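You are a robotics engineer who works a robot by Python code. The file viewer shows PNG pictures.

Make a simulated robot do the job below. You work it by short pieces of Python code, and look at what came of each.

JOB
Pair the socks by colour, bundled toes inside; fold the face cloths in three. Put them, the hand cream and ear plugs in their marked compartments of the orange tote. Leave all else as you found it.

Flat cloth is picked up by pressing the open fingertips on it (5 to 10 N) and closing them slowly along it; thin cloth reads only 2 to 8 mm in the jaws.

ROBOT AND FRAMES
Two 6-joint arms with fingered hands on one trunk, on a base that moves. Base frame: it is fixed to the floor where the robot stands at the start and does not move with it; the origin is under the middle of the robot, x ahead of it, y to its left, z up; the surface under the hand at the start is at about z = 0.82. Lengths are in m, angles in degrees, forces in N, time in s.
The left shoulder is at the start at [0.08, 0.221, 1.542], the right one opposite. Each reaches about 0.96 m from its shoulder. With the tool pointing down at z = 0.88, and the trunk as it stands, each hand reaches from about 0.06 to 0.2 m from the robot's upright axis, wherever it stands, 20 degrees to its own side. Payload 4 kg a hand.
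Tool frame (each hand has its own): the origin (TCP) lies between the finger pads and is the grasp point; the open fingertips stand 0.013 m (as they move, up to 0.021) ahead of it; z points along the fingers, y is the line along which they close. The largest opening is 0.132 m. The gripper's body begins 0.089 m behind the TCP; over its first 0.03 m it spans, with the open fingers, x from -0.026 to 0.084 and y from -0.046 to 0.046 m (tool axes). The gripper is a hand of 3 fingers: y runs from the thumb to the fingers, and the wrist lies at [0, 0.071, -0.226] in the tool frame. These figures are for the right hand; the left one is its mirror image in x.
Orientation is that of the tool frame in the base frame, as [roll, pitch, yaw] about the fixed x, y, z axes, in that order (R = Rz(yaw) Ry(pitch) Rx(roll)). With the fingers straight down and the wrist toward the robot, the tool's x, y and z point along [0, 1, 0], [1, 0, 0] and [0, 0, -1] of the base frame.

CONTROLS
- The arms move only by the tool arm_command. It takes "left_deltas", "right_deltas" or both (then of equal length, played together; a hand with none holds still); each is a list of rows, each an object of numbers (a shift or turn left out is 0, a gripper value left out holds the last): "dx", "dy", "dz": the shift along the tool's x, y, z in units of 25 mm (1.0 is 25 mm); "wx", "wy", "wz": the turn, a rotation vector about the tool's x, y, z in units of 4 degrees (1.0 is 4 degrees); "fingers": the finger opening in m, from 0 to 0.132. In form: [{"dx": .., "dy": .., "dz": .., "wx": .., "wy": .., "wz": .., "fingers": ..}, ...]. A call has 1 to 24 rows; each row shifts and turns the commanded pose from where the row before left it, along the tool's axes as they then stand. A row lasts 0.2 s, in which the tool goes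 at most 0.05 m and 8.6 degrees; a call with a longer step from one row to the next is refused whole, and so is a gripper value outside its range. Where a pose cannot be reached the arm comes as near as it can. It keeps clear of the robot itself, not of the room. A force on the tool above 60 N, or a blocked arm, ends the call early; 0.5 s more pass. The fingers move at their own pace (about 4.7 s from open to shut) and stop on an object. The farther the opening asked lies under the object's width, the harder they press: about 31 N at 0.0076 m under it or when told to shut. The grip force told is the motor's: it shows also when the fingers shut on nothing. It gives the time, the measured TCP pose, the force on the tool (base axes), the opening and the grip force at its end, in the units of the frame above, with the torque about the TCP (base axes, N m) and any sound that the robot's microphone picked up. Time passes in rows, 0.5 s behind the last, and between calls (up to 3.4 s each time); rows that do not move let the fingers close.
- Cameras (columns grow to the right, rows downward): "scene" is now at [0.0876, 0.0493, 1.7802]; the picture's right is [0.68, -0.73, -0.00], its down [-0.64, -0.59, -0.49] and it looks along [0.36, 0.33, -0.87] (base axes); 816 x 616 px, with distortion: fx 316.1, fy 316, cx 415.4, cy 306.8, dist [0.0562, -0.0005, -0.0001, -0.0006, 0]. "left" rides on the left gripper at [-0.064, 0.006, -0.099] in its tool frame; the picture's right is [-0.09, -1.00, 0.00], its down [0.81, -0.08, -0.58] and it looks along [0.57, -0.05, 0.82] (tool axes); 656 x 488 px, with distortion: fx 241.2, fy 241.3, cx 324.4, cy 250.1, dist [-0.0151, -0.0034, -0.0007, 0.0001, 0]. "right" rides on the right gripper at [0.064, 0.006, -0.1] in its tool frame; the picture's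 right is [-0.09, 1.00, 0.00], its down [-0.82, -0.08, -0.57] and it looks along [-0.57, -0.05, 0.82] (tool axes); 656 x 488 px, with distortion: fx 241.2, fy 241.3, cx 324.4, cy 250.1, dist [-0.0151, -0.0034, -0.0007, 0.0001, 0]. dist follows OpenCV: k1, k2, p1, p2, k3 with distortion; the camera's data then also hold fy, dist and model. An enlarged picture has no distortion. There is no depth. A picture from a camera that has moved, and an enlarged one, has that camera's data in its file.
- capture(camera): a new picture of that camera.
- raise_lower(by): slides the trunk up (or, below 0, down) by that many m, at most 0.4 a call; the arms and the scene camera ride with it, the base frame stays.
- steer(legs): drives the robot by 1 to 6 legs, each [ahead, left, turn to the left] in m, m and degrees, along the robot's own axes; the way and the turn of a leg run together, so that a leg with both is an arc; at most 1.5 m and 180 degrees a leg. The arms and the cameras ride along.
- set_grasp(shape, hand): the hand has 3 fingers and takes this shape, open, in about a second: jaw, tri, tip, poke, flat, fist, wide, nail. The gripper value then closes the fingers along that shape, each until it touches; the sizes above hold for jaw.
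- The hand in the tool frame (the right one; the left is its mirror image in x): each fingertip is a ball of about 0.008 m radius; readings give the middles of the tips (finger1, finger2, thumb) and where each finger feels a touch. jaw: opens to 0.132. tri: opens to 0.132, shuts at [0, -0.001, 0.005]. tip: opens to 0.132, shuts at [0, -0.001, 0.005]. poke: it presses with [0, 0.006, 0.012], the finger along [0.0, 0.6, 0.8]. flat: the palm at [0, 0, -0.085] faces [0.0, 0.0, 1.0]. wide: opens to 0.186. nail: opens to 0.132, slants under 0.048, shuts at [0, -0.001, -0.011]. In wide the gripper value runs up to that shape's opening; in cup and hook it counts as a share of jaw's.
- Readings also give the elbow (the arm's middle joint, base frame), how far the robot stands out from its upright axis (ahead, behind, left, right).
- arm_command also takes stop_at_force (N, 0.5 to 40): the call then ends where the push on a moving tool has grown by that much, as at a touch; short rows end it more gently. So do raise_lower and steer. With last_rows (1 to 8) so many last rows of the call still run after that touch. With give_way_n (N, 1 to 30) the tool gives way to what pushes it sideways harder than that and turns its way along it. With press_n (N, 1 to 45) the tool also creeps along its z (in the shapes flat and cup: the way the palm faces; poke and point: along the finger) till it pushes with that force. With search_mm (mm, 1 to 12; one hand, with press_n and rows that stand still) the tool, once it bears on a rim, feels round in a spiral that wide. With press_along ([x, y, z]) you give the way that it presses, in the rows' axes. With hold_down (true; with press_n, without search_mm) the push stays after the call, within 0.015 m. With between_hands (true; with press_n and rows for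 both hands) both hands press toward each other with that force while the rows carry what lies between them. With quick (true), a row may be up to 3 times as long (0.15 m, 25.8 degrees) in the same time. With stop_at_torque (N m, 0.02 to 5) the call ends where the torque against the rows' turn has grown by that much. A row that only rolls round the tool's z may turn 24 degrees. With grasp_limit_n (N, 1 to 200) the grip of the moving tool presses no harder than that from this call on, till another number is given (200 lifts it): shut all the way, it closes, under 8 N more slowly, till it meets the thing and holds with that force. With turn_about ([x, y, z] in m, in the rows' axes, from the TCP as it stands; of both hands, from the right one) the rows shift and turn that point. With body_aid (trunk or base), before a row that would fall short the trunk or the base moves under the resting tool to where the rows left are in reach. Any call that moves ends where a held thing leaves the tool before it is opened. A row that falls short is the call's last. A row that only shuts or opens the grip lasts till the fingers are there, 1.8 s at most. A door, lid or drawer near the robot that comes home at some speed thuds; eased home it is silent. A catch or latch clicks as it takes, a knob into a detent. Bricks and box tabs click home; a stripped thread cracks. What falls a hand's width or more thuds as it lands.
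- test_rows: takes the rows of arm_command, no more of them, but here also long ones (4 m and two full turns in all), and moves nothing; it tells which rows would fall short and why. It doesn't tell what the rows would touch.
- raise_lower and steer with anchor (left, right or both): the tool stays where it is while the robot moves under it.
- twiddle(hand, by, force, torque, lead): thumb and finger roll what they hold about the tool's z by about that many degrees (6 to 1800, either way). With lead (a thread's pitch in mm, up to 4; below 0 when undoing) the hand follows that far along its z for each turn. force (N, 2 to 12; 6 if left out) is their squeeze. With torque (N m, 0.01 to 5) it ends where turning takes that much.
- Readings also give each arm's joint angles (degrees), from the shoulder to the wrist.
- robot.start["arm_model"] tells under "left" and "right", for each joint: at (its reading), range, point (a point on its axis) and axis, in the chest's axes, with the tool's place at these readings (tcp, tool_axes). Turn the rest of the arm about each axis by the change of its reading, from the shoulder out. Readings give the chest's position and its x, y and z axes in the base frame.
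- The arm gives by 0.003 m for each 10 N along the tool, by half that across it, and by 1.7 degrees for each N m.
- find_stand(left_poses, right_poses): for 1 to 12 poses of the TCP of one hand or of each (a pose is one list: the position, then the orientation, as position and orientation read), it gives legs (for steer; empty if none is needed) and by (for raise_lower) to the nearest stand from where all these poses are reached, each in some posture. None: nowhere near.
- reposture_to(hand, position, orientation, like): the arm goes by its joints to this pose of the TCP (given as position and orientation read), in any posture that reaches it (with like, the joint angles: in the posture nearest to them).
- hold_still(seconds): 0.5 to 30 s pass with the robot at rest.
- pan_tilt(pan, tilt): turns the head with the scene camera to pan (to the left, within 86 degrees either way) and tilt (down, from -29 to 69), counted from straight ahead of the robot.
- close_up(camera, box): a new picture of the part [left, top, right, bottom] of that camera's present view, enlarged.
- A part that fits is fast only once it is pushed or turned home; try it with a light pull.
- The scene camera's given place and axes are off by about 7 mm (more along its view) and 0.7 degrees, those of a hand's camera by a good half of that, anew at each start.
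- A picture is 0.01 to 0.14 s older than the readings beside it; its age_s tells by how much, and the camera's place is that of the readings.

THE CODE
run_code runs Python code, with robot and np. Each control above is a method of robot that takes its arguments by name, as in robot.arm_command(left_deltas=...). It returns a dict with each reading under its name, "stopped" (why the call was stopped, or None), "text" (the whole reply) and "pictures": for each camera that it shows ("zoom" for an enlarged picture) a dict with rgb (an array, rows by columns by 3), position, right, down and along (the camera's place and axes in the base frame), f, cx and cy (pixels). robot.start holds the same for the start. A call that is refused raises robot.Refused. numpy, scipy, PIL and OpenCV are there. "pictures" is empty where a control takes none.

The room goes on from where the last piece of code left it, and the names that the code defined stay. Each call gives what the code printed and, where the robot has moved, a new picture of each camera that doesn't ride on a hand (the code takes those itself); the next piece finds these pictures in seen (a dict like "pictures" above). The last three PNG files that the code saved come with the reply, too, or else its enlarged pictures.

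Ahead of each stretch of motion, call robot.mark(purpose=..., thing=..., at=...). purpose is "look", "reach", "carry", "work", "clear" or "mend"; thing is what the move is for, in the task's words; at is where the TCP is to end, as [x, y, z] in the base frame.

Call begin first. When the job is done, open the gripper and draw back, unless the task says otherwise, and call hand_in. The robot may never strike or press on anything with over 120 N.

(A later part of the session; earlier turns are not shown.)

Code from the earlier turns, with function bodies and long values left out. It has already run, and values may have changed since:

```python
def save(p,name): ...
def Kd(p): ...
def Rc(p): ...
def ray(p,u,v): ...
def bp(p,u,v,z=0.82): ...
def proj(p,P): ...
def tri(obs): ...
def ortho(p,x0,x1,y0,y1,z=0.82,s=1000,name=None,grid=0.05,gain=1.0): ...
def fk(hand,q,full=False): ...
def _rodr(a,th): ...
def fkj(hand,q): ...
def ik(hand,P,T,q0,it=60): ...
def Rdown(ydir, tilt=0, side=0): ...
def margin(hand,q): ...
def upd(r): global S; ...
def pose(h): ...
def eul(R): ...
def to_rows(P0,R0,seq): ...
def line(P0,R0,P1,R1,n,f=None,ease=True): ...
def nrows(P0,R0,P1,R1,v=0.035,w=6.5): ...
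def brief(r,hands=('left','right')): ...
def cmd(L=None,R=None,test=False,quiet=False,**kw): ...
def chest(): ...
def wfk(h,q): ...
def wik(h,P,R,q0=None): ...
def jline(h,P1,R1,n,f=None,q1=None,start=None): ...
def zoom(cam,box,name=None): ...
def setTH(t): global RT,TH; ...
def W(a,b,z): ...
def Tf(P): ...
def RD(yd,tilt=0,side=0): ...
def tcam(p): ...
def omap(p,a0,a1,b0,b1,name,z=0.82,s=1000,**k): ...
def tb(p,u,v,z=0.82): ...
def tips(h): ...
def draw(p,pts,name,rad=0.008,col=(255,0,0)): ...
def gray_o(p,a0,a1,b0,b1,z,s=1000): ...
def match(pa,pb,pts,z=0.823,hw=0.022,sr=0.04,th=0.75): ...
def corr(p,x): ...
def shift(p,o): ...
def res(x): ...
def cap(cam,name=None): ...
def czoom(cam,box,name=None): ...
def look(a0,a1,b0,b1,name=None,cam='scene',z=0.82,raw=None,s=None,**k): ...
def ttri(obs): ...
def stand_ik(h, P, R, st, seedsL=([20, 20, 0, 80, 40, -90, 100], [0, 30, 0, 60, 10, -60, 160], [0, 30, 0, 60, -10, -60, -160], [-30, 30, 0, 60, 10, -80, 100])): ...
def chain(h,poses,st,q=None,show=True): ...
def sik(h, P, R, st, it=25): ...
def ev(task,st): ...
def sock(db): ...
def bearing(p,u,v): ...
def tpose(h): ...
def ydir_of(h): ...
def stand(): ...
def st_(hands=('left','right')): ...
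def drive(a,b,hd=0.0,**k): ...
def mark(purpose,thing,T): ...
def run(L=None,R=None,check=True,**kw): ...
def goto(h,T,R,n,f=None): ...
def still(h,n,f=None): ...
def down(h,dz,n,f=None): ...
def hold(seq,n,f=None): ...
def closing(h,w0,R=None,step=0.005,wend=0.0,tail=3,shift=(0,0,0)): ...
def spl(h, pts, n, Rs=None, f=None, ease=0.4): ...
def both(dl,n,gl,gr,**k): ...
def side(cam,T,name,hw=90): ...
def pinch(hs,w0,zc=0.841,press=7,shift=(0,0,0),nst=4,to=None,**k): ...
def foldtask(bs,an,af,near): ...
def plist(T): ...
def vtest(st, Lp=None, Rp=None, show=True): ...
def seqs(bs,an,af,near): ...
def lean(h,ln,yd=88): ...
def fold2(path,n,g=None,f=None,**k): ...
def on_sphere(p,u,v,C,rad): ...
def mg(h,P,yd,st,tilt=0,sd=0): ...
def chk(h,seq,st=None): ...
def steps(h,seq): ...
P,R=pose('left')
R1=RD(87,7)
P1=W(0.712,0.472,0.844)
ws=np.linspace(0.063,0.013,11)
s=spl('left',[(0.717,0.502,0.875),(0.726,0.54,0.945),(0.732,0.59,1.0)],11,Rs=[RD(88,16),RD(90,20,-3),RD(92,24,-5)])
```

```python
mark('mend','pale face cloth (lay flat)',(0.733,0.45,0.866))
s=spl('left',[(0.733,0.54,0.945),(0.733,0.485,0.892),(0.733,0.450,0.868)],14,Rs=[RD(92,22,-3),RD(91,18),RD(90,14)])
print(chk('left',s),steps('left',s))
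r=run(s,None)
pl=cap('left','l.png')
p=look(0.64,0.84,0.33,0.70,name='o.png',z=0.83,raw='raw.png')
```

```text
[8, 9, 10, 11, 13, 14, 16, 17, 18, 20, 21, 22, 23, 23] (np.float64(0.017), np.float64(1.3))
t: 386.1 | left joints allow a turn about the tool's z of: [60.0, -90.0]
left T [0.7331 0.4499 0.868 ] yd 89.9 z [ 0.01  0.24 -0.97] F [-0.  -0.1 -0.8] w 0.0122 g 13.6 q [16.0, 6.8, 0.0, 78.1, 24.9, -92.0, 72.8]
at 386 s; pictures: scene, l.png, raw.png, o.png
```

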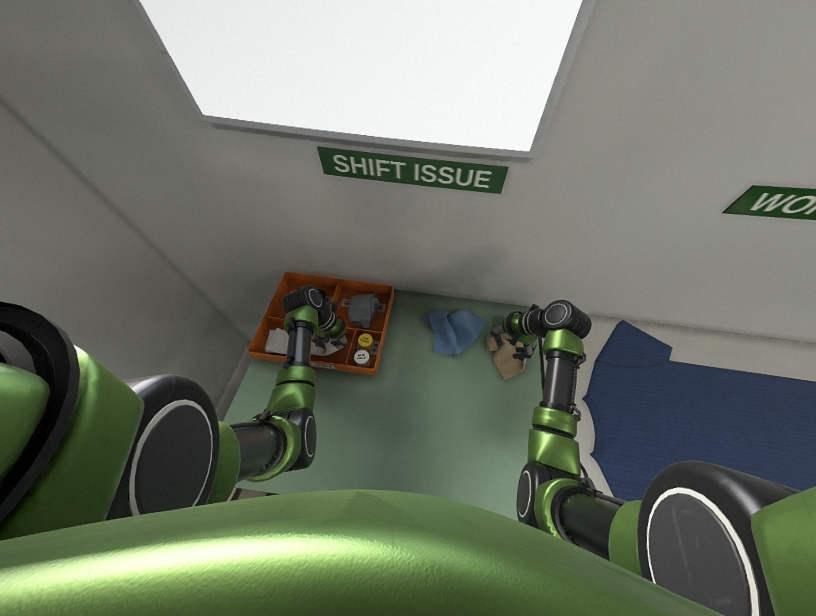

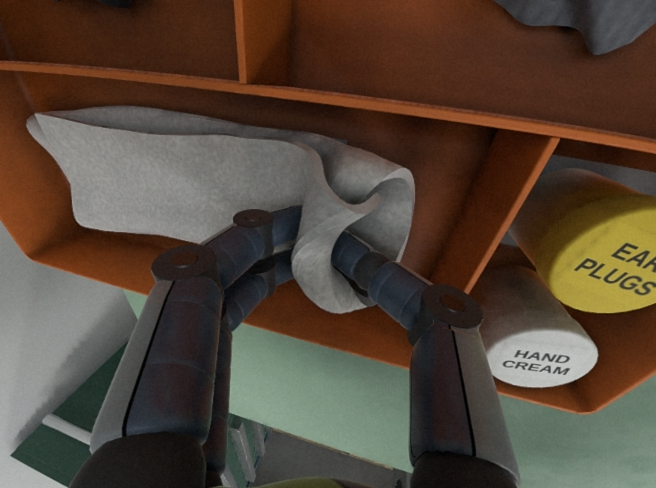

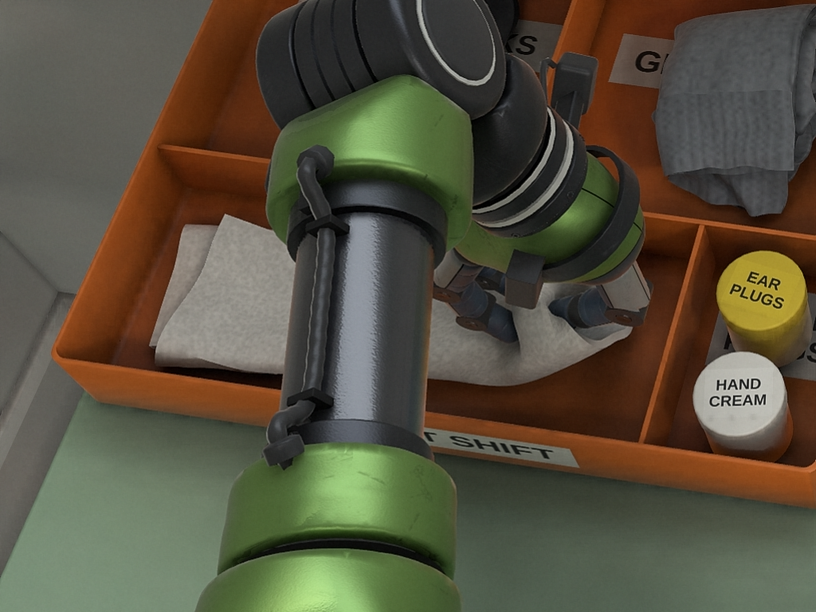

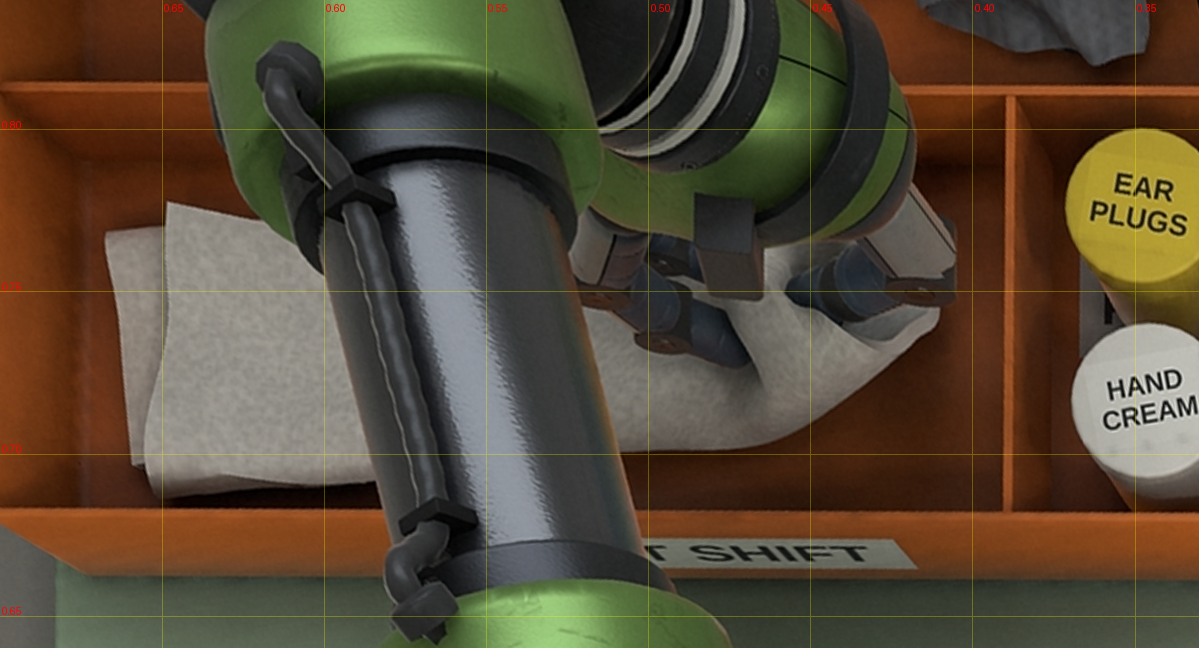

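```python
mark('clear','pale face cloth',(0.735,0.40,0.95))
s=spl('left',[(0.733,0.446,0.872)],5,Rs=RD(90,8),f=0.04)
s2=line(s[-1][0],s[-1][1],W(0.733,0.435,0.905),RD(89,6),4,0.04)
r=run(s+s2,None,grasp_limit_n=200)
pl=cap('left','l.png')
p=look(0.64,0.84,0.33,0.70,name='o.png',z=0.83,raw='raw.png')
```

```text
t: 388.4 | left joints allow a turn about the tool's z of: [30.0, -90.0]
left T [0.733  0.4349 0.905 ] yd 89.0 z [ 0.    0.11 -0.99] F [-0.4 -0.3 -0.3] w 0.0414 g 0.1 q [18.2, 7.1, 0.0, 83.2, 32.4, -100.8, 73.9]
at 388 s; pictures: scene, l.png, raw.png, o.png
```

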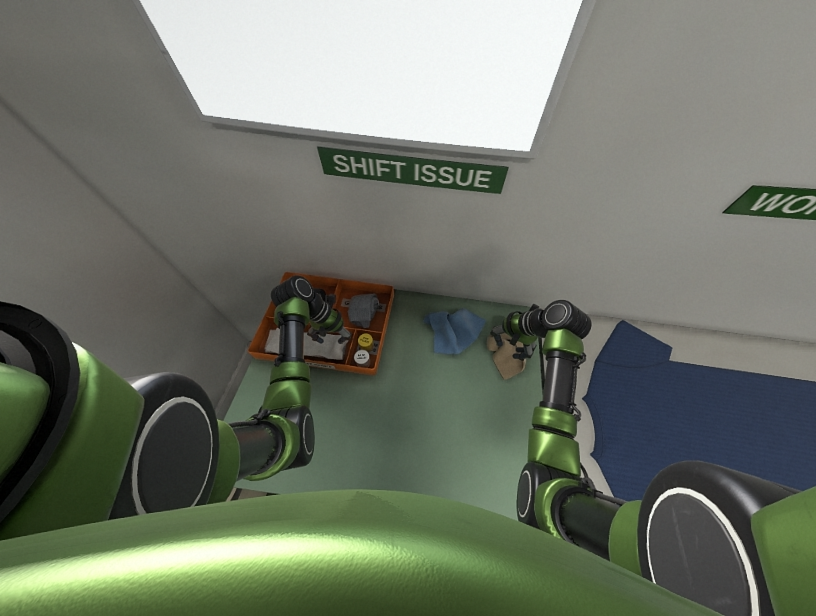

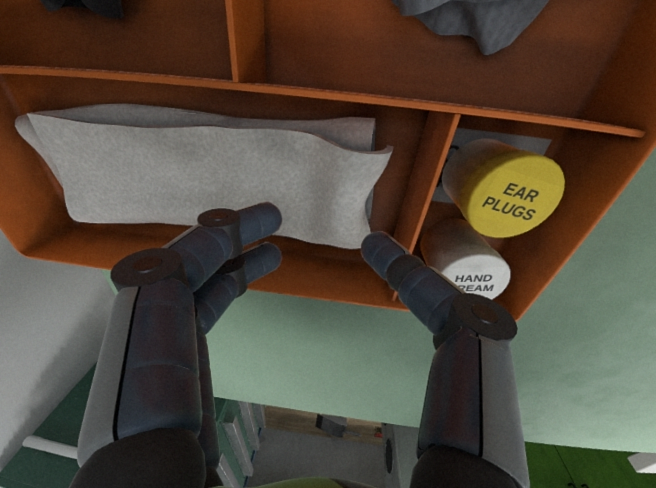

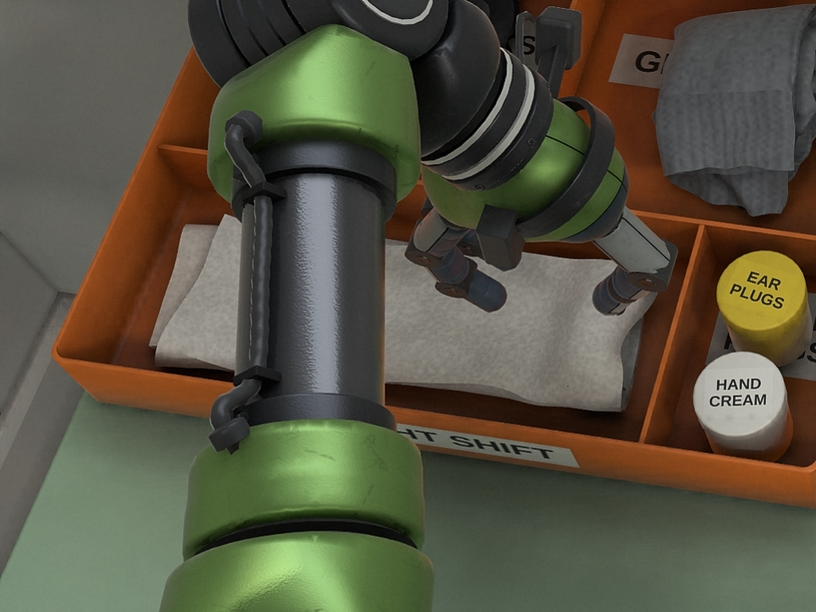

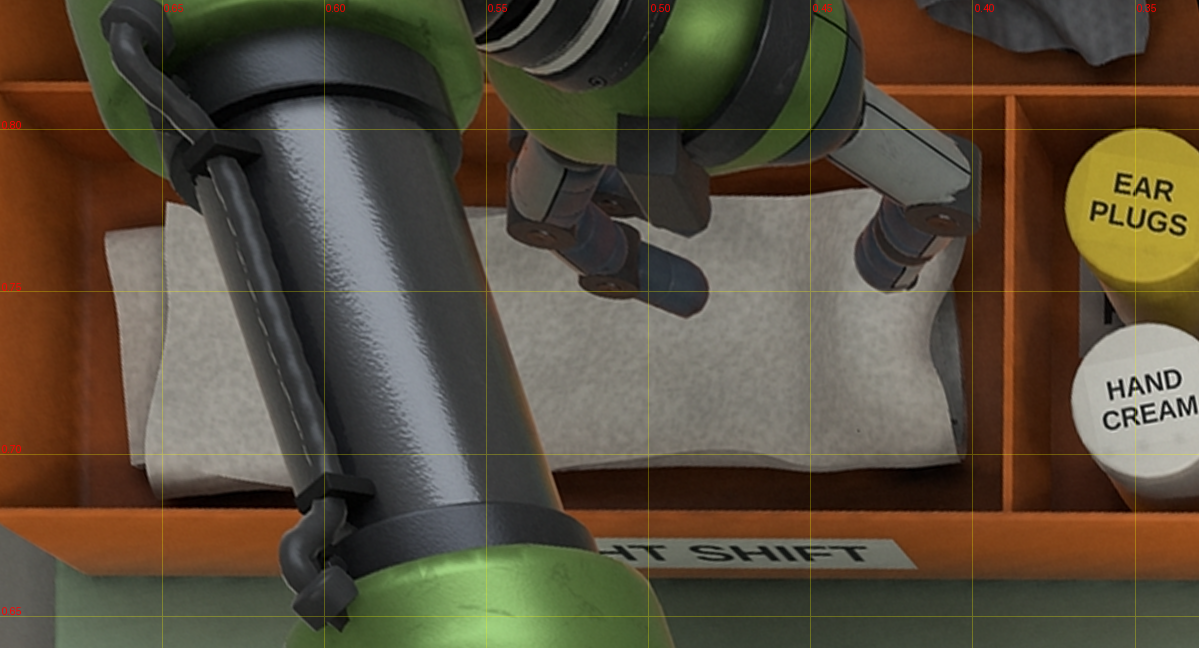

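```python
mark('reach','blue face cloth',(0.791,0.09,0.91))
sL=spl('left',[(0.734,0.39,0.94),(0.737,0.31,0.95),(0.745,0.20,0.94),(0.755,0.122,0.91)],14,Rs=[RD(86,6,-2),RD(76,7,-4),RD(48,10,-6),RD(22,10,-4)],f=0.038)
sR=spl('right',[(0.853,0.018,0.935)],14,Rs=RD(-110,0,2),f=0.036)
print(chk('left',sL),steps('left',sL))
r=run(sL,sR)
r=drive(0.283,0.097,0);st_()
pl=cap('left','l.png');pr=cap('right','r.png')
p=look(0.72,1.0,-0.12,0.22,z=0.825,raw='raw.png')
```

```text
[13, 12, 12, 12, 12, 13, 12, 12, 11, 11, 10, 9, 9, 10] (np.float64(0.029), np.float64(7.6))
t: 392.0 | left joints allow a turn about the tool's z of: [40.0, -120.0] | right joints allow a turn about the tool's z of: [50.0, -190.0]
left T [0.7559 0.121  0.9105] yd 22.1 z [ 0.18 -0.   -0.98] F [ 0.1 -0.  -0.5] w 0.0376 g 0.0 q [-24.0, 17.7, 0.0, 70.2, 24.6, -106.0, 47.1]
right T [0.8522 0.0179 0.9354] yd -110.0 z [ 0.04 -0.01 -1.  ] F [-0.   0.4 -0.6] w 0.0366 g 0.2 q [-5.6, 17.4, 0.0, 73.4, 36.5, -72.7, 109.4]
drive stopped in leg 1: the robot was blocked (the scanner: something stands in the base's way); the commanded pose is now the measured one (np.float64(0.2753), np.float64(0.1023), 0.1, 1.5416)
left T [0.7835 0.0966 0.9107] yd 22.0 z [ 0.18 -0.   -0.98] F [ 0.4 -0.5 -0.3] w 0.0376 g 0.0 q [-24.0, 17.6, 0.0, 70.4, 24.6, -106.1, 47.1]
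right T [ 0.8801 -0.0073  0.9353] yd -110.1 z [ 0.04 -0.01 -1.  ] F [-0.2  0.3  0.1] w 0.0366 g 0.0 q [-5.6, 17.4, 0.0, 73.4, 36.5, -72.7, 109.4]
at 395 s; pictures: scene, l.png, r.png, raw.png
```

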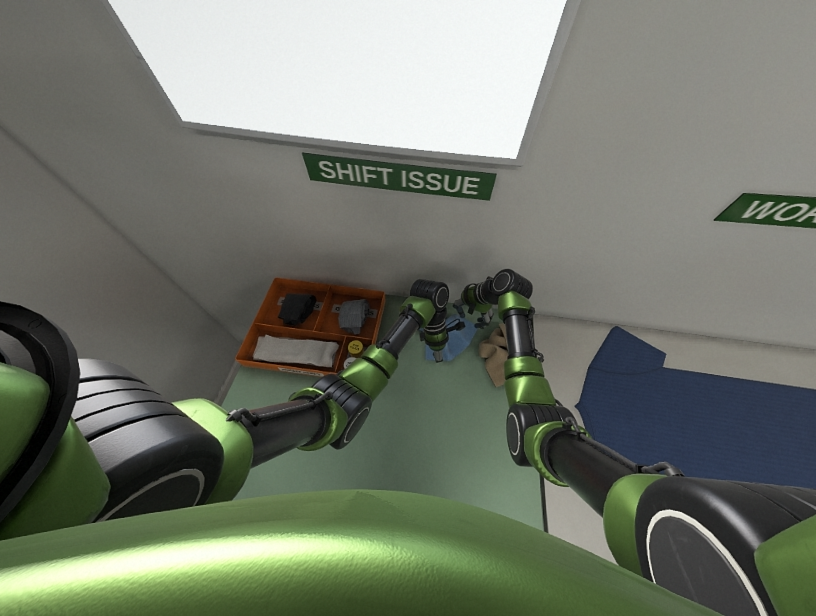

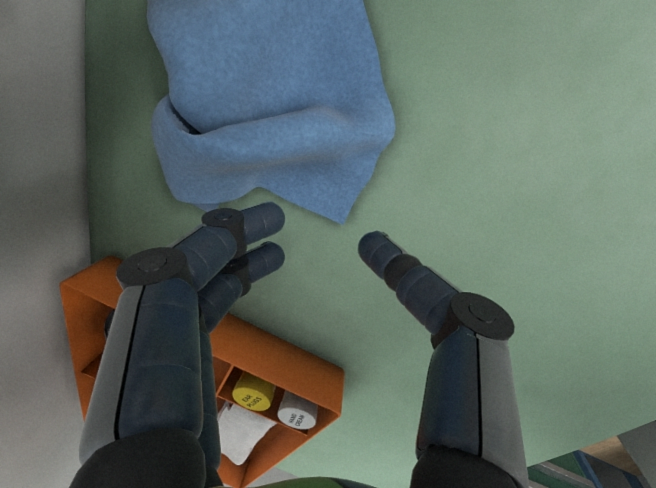

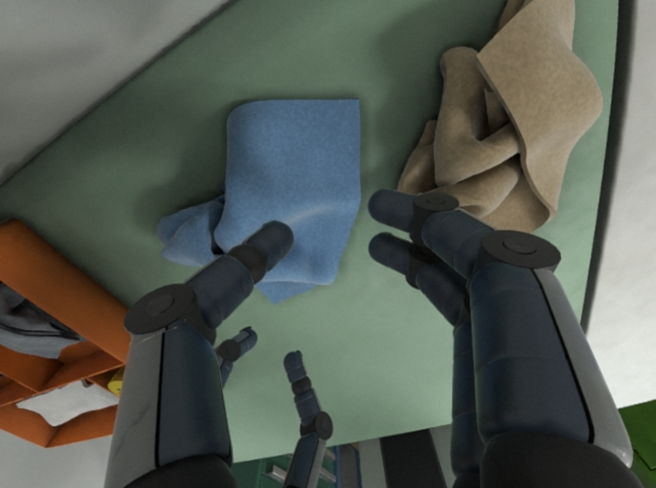

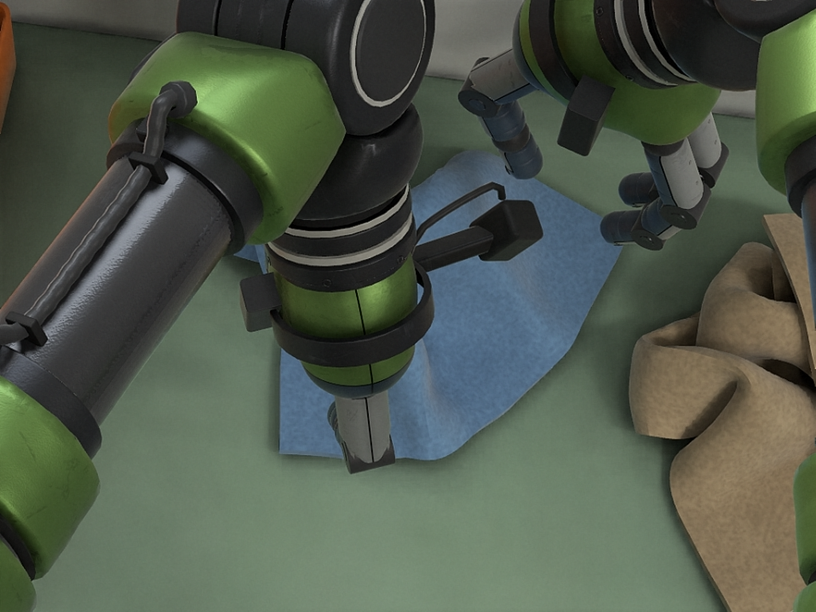

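```python
omap(pl,0.73,0.95,-0.04,0.2,'ol.png',z=0.823,s=4000,gain=1.4)
omap(pr,0.78,0.99,-0.12,0.12,'or.png',z=0.823,s=4000,gain=1.4)
print('C1',ttri([(pl,343,223),(p,279,453)]),tb(pl,343,223,0.823))
print('C2',ttri([(pr,359,99),(p,622,243)]),tb(pr,359,99,0.823))
print('T2',ttri([(pr,477,56),(p,764,214)]))
print('pleat',tb(pl,394,132,0.83),ttri([(pl,394,132),(p,445,458)]), ttri([(pr,333,283),(p,445,458)]))
```

```text
C1 (array([0.7689, 0.1155, 0.8197]), array([0.0006, 0.0006])) [0.76970803 0.11458646 0.823     ]
C2 (array([ 0.9176, -0.0518,  0.8089]), array([0.0009, 0.0009])) [ 0.91846082 -0.05129767  0.823     ]
T2 (array([ 0.913 , -0.1122,  0.8667]), array([0.0001, 0.0001]))
pleat [0.77394982 0.03723284 0.83      ] (array([0.7737, 0.0357, 0.8306]), array([0.0016, 0.0016])) (array([0.7727, 0.0355, 0.8334]), array([0.0012, 0.0012]))
at 395 s; pictures: ol.png, or.png
```

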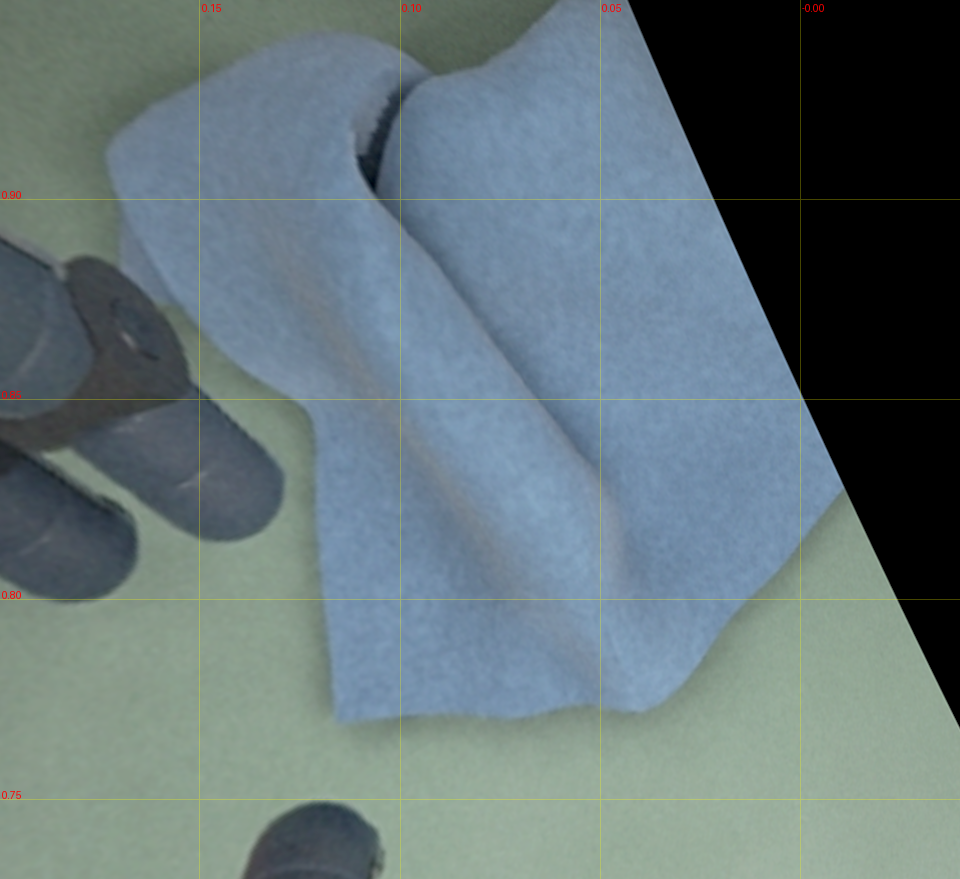

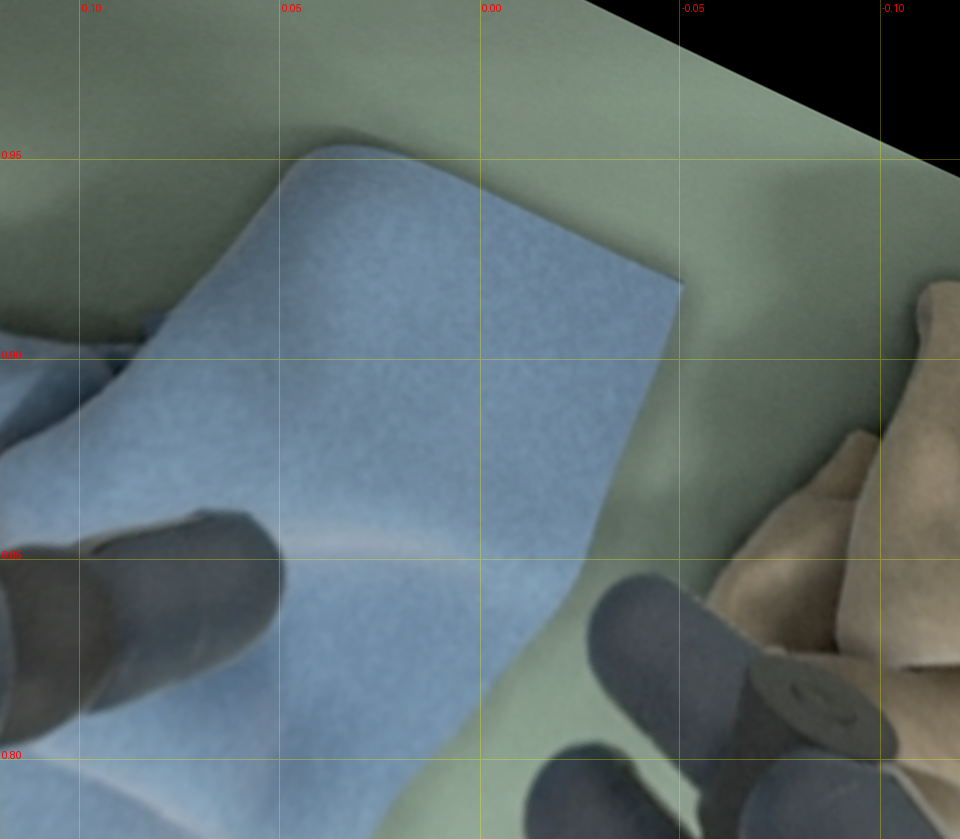

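```python
for tl in (2,4,6):
    sL=spl('left',[(0.795,0.089,0.875),(0.80,0.087,0.835)],8,Rs=RD(17,tl,-2))
    sR=spl('right',[(0.893,-0.011,0.89),(0.8975,-0.0115,0.835)],8,Rs=RD(-110,0,2))
    print(tl,chk('left',sL),chk('right',sR))
    P,R,_=sL[-1];sL+=[(P+W(0.015,0.005,0),R,None)];P,R,_=sR[-1];sR+=[(P+W(0.005,0.015,0),R,None)]
    print(chk('left',sL[-1:]))
    r=cmd(sL,sR,test=True)
```

```text
2 [10, 11, 13, 15, 17, 20, 20, -2] [44, 46, 48, 51, 50, 45, 40, 35]
[-5]
left hand would fall short: row 9 (row 9: the arm is stretched; short by 0.014 m and 0.0 degrees; the last pose is in reach with the trunk moved by -0.05 m; with body_aid the robot looks for a place from which the rows are in reach)
left fingertips at the last pose, as now bent (base frame): [[0.798, 0.291, 0.831], [0.785, 0.311, 0.831], [0.744, 0.273, 0.83]]
right fingertips at the last pose, as now bent (base frame): [[0.884, 0.195, 0.831], [0.86, 0.197, 0.83], [0.878, 0.249, 0.831]]
4 [10, 11, 13, 15, 17, 20, 24, 15] [44, 46, 48, 51, 50, 45, 40, 35]
[-5]
left hand would fall short: row 9 (row 9: the arm is stretched; short by 0.009 m and 0.0 degrees; the last pose is in reach with the trunk moved by -0.1 m; with body_aid the robot looks for a place from which the rows are in reach)
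left fingertips at the last pose, as now bent (base frame): [[0.798, 0.291, 0.832], [0.785, 0.311, 0.832], [0.744, 0.273, 0.829]]
right fingertips at the last pose, as now bent (base frame): [[0.884, 0.195, 0.831], [0.86, 0.197, 0.83], [0.878, 0.249, 0.831]]
6 [10, 12, 13, 15, 18, 20, 23, 25] [44, 46, 48, 51, 50, 45, 40, 35]
[-1]
every row is in reach
left fingertips at the last pose, as now bent (base frame): [[0.798, 0.291, 0.833], [0.785, 0.312, 0.833], [0.744, 0.273, 0.828]]
right fingertips at the last pose, as now bent (base frame): [[0.884, 0.195, 0.831], [0.86, 0.197, 0.83], [0.878, 0.249, 0.831]]
at 395 s; pictures: scene
```

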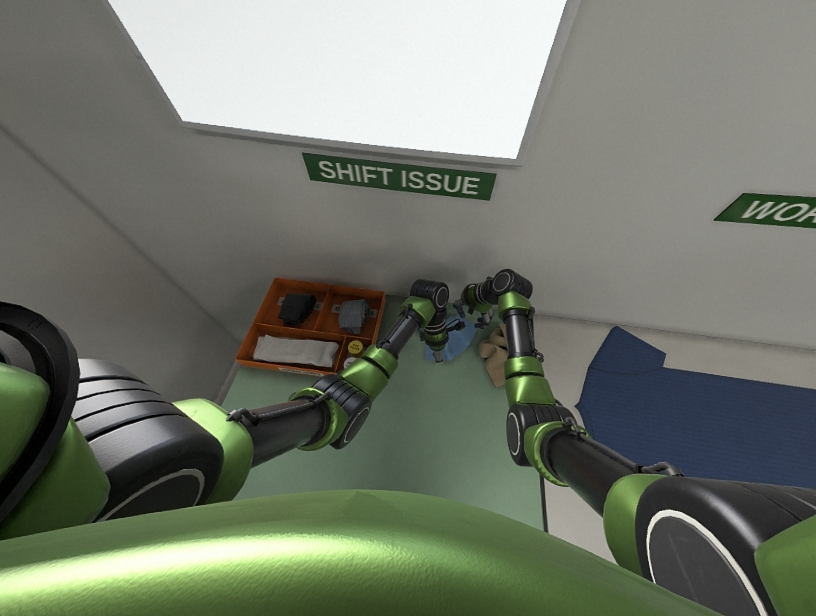

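```python
mark('reach','blue face cloth corners',(0.80,0.087,0.845))
r=upd(robot.raise_lower(by=-0.03));print(stand())
sL=spl('left',[(0.799,0.087,0.853)],6,Rs=RD(17,3,-2),f=0.038)
sR=spl('right',[(0.893,-0.011,0.88),(0.8975,-0.0115,0.853)],6,Rs=RD(-110,-1,2),f=0.036)
print(chk('left',sL),chk('right',sR))
r=run(sL,sR)
pl=cap('left','l.png');pr=cap('right','r.png')
def drop(h,p,name,z=0.828):
    T=tips(h).copy();T[:,2]=z;return draw(p,list(T),name)
drop('left',pl,'l.png');drop('right',pr,'r.png')
p=look(0.72,1.0,-0.12,0.22,z=0.825,raw='raw.png')
```

```text
(np.float64(0.2753), np.float64(0.1023), 0.1, 1.5116)
[9, 9, 10, 11, 11, 12] [44, 45, 47, 48, 50, 51]
t: 398.8 | left joints allow a turn about the tool's z of: [220.0, -130.0] | right joints allow a turn about the tool's z of: [50.0, -60.0] | stops so far: 1
left T [0.7988 0.0875 0.8525] yd 17.0 z [ 0.06 -0.02 -1.  ] F [ 0.1 -0.2 -0.3] w 0.0376 g 0.1 q [-23.1, 28.8, 0.0, 47.4, 24.8, -103.7, 39.1]
right T [ 0.8971 -0.0114  0.8529] yd -110.0 z [ 0.04  0.01 -1.  ] F [0.4 0.4 0. ] w 0.0366 g 0.0 q [-4.4, 22.4, 0.0, 56.9, 40.7, -64.2, 100.4]
at 399 s; pictures: scene, l.png, r.png, raw.png
```

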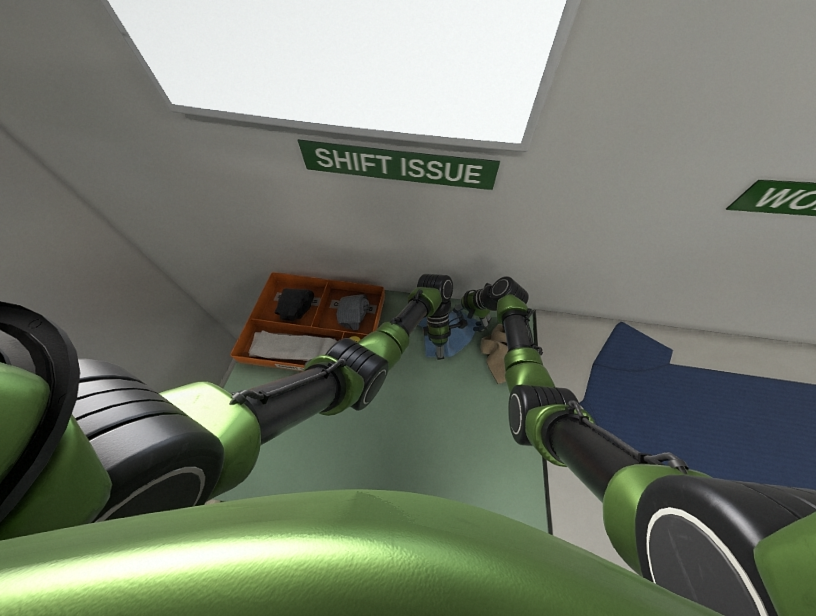

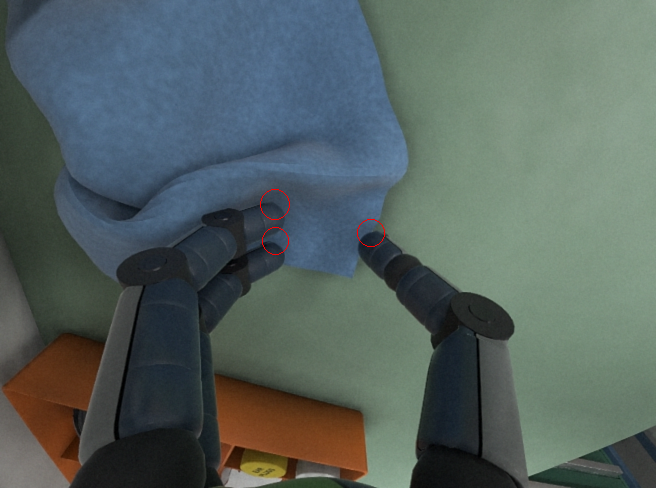

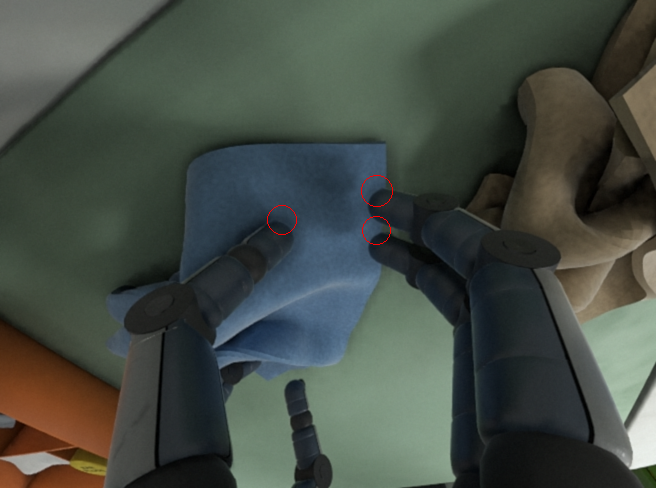

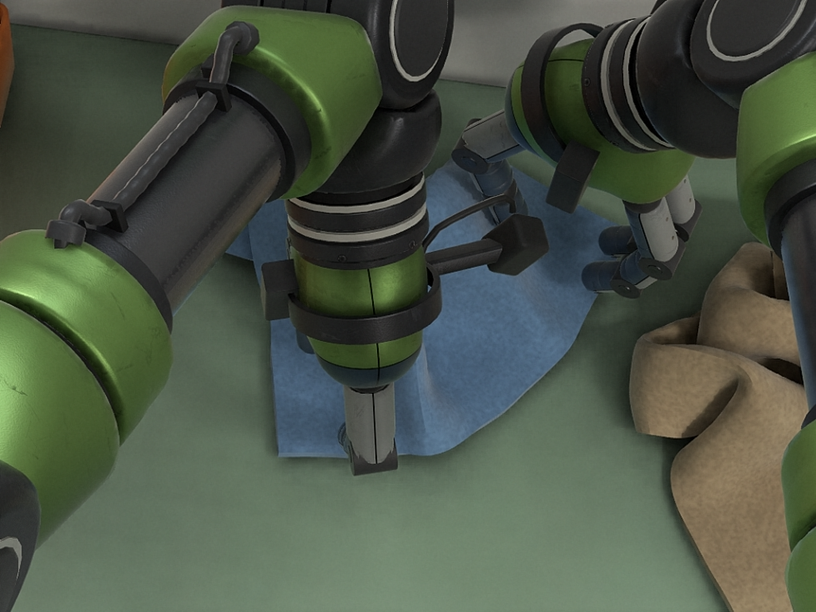

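```python
mark('reach','blue face cloth corners',(0.815,0.092,0.836))
r=pinch(['left','right'],0.038,zc=0.842,press=6,shift={'left':(0.014,0.004,0),'right':(0.005,0.014,0)},to={'left':(0.801,0.088),'right':(0.897,-0.0115)},grasp_limit_n=16)
pl=cap('left','l.png');pr=cap('right','r.png')
p=look(0.72,1.0,-0.12,0.22,z=0.825,raw='raw.png')
```

```text
t: 402.2 | left_mean force: [-1.78, -0.85, 6.03] | right_mean force: [0.16, -1.84, 5.63] | left joints allow a turn about the tool's z of: [20.0, -130.0] | right joints allow a turn about the tool's z of: [50.0, -40.0] | stops so far: 1
left T [0.8162 0.0915 0.8342] yd 17.0 z [ 0.06 -0.02 -1.  ] F [-1.8 -0.4  6.4] w 0.0099 g 16.2 q [-22.0, 36.3, 0.0, 30.7, 23.5, -95.8, 34.4]
right T [0.9029 0.0027 0.8359] yd -110.0 z [ 0.04  0.01 -1.  ] F [-1.  -2.4  6.8] w 0.0056 g 15.6 q [-6.0, 25.6, 0.0, 48.6, 42.3, -59.5, 97.9]
at 402 s; pictures: scene, l.png, r.png, raw.png
```

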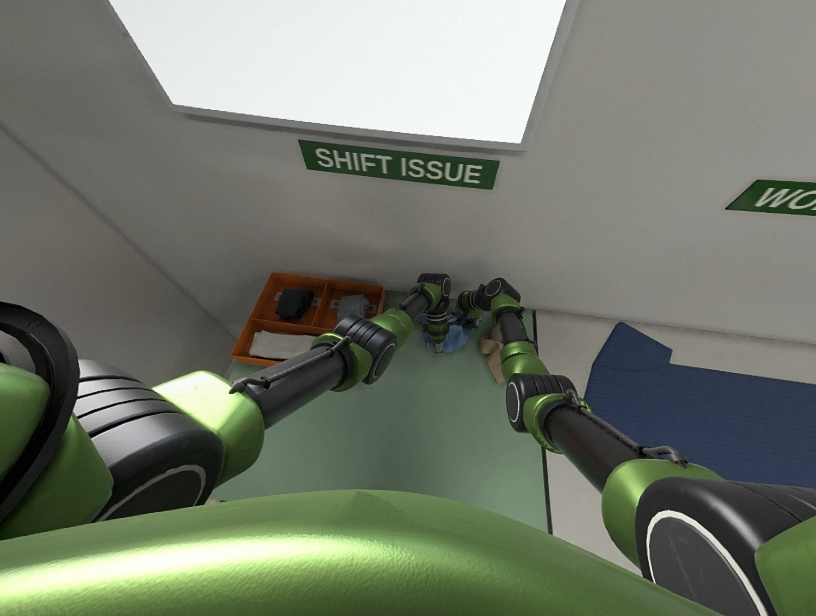

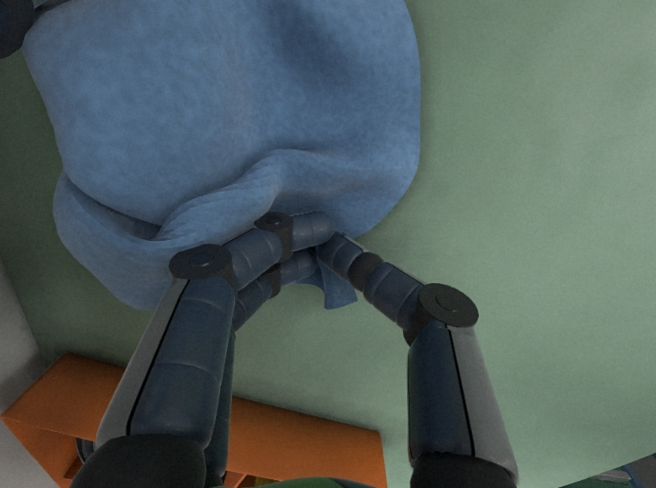

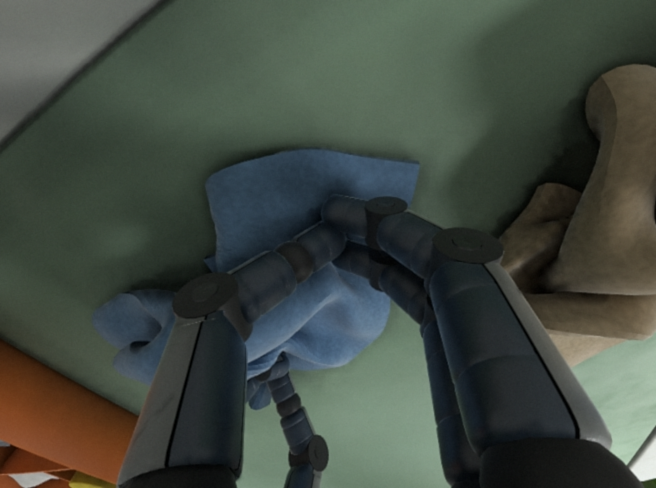

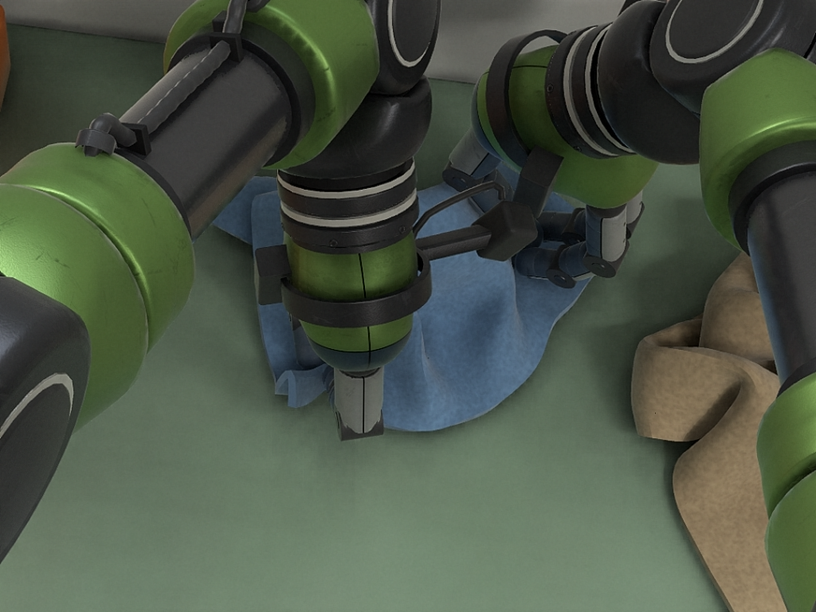

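```python
q=czoom('right',[230,140,450,305],'rz.png')
q2=czoom('left',[230,150,450,315],'lz.png')
print(tb(pr,418,162,0.823))
```

```text
[ 0.91570806 -0.04547446  0.823     ]
at 402 s; pictures: rz.png, lz.png
```

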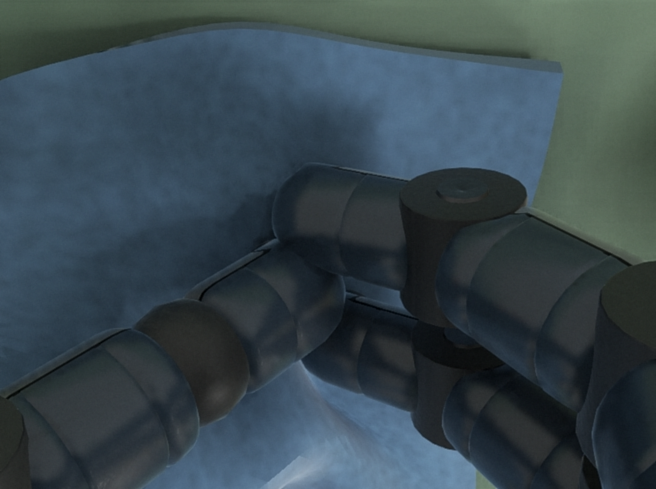

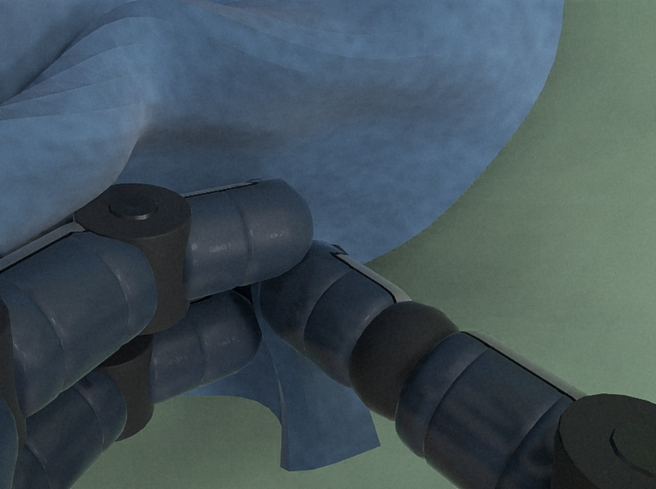

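```python
mark('carry','blue face cloth (spread)',(0.78,0.09,0.89))
sL=spl('left',[(0.81,0.091,0.855),(0.785,0.092,0.89)],6,Rs=RD(30,8,-5))
sR=spl('right',[(0.902,0.003,0.858),(0.893,0.008,0.895)],6,Rs=RD(-108,-4,4))
print(chk('left',sL),chk('right',sR))
r=run(sL,sR)
pl=cap('left','l.png');pr=cap('right','r.png')
p=look(0.72,1.0,-0.12,0.22,z=0.825,raw='raw.png')
```

```text
[17, 15, 13, 12, 11, 11] [48, 52, 51, 49, 48, 47]
t: 404.0 | left joints allow a turn about the tool's z of: [230.0, -120.0] | right joints allow a turn about the tool's z of: [50.0, -80.0] | stops so far: 1 | stopped in row 5 (right hand): the held thing left the tool; the commanded pose is now the measured one
left T [0.7981 0.0926 0.8729] yd 26.2 z [ 0.13 -0.01 -0.99] F [-0.2  0.1 -0.7] w 0.0045 g 15.7 q [-22.6, 21.9, 0.0, 62.3, 27.5, -103.6, 48.9]
right T [0.8982 0.005  0.8747] yd -108.7 z [ 0.07  0.03 -1.  ] F [ 0.5  0.3 -0.4] w 0.0 g 2.8 q [-5.7, 20.5, 0.0, 62.9, 41.2, -65.9, 101.8]
at 404 s; pictures: scene, l.png, r.png, raw.png
```

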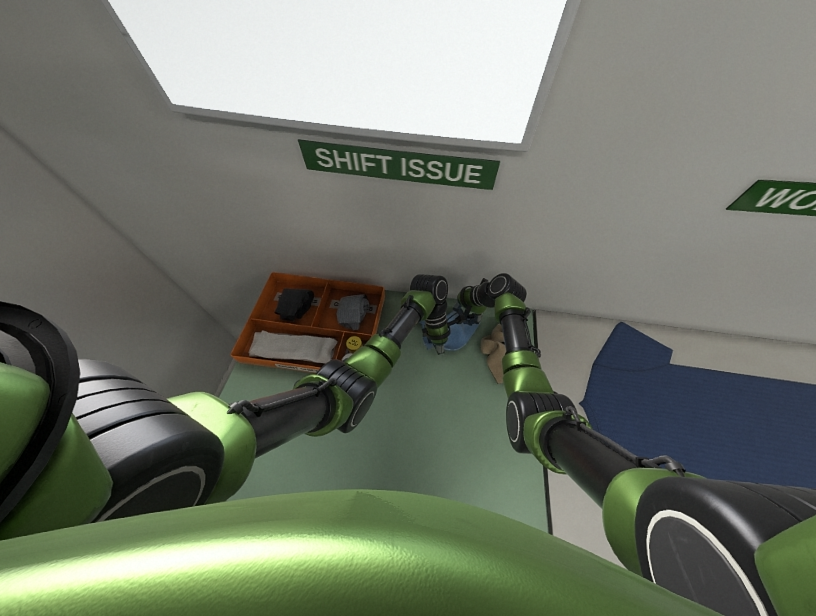

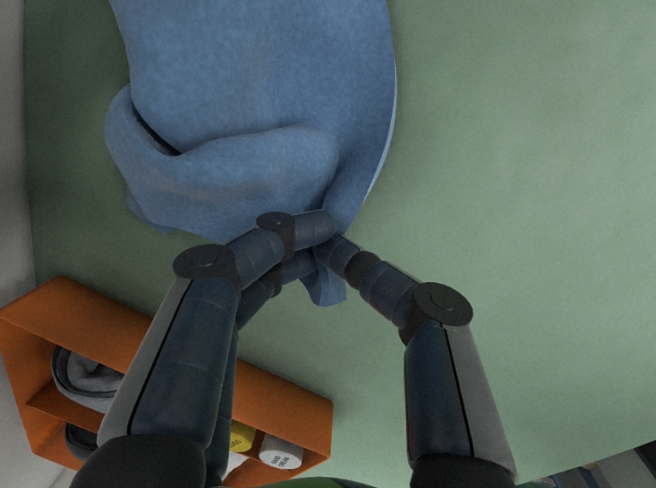

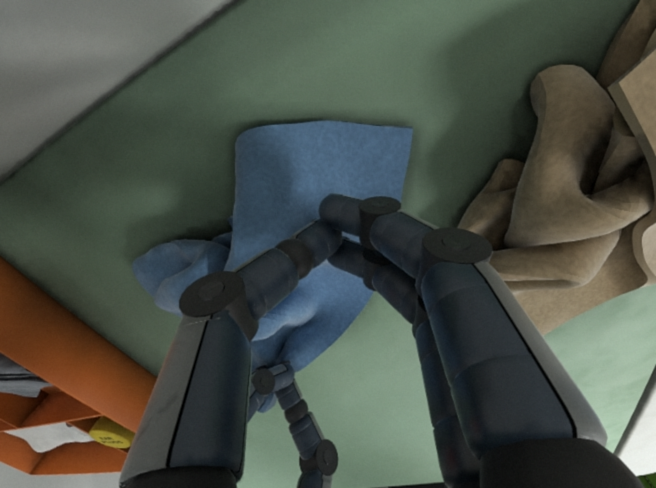

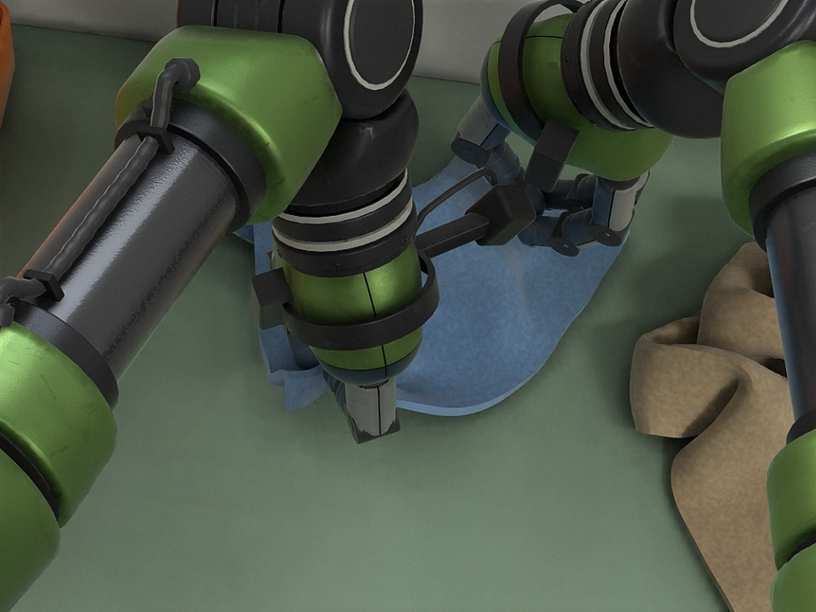

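```python
omap(pr,0.80,0.99,-0.10,0.10,'or.png',z=0.823,s=5000,gain=1.6)
q=czoom('right',[210,90,450,270],'rz.png')
print(tb(pr,412,128,0.823),tb(pr,404,195,0.823),tb(pr,374,292,0.823))
```

```text
[ 0.91896648 -0.05166975  0.823     ] [ 0.88341308 -0.03798432  0.823     ] [0.8128304  0.00472014 0.823     ]
at 404 s; pictures: or.png, rz.png
```

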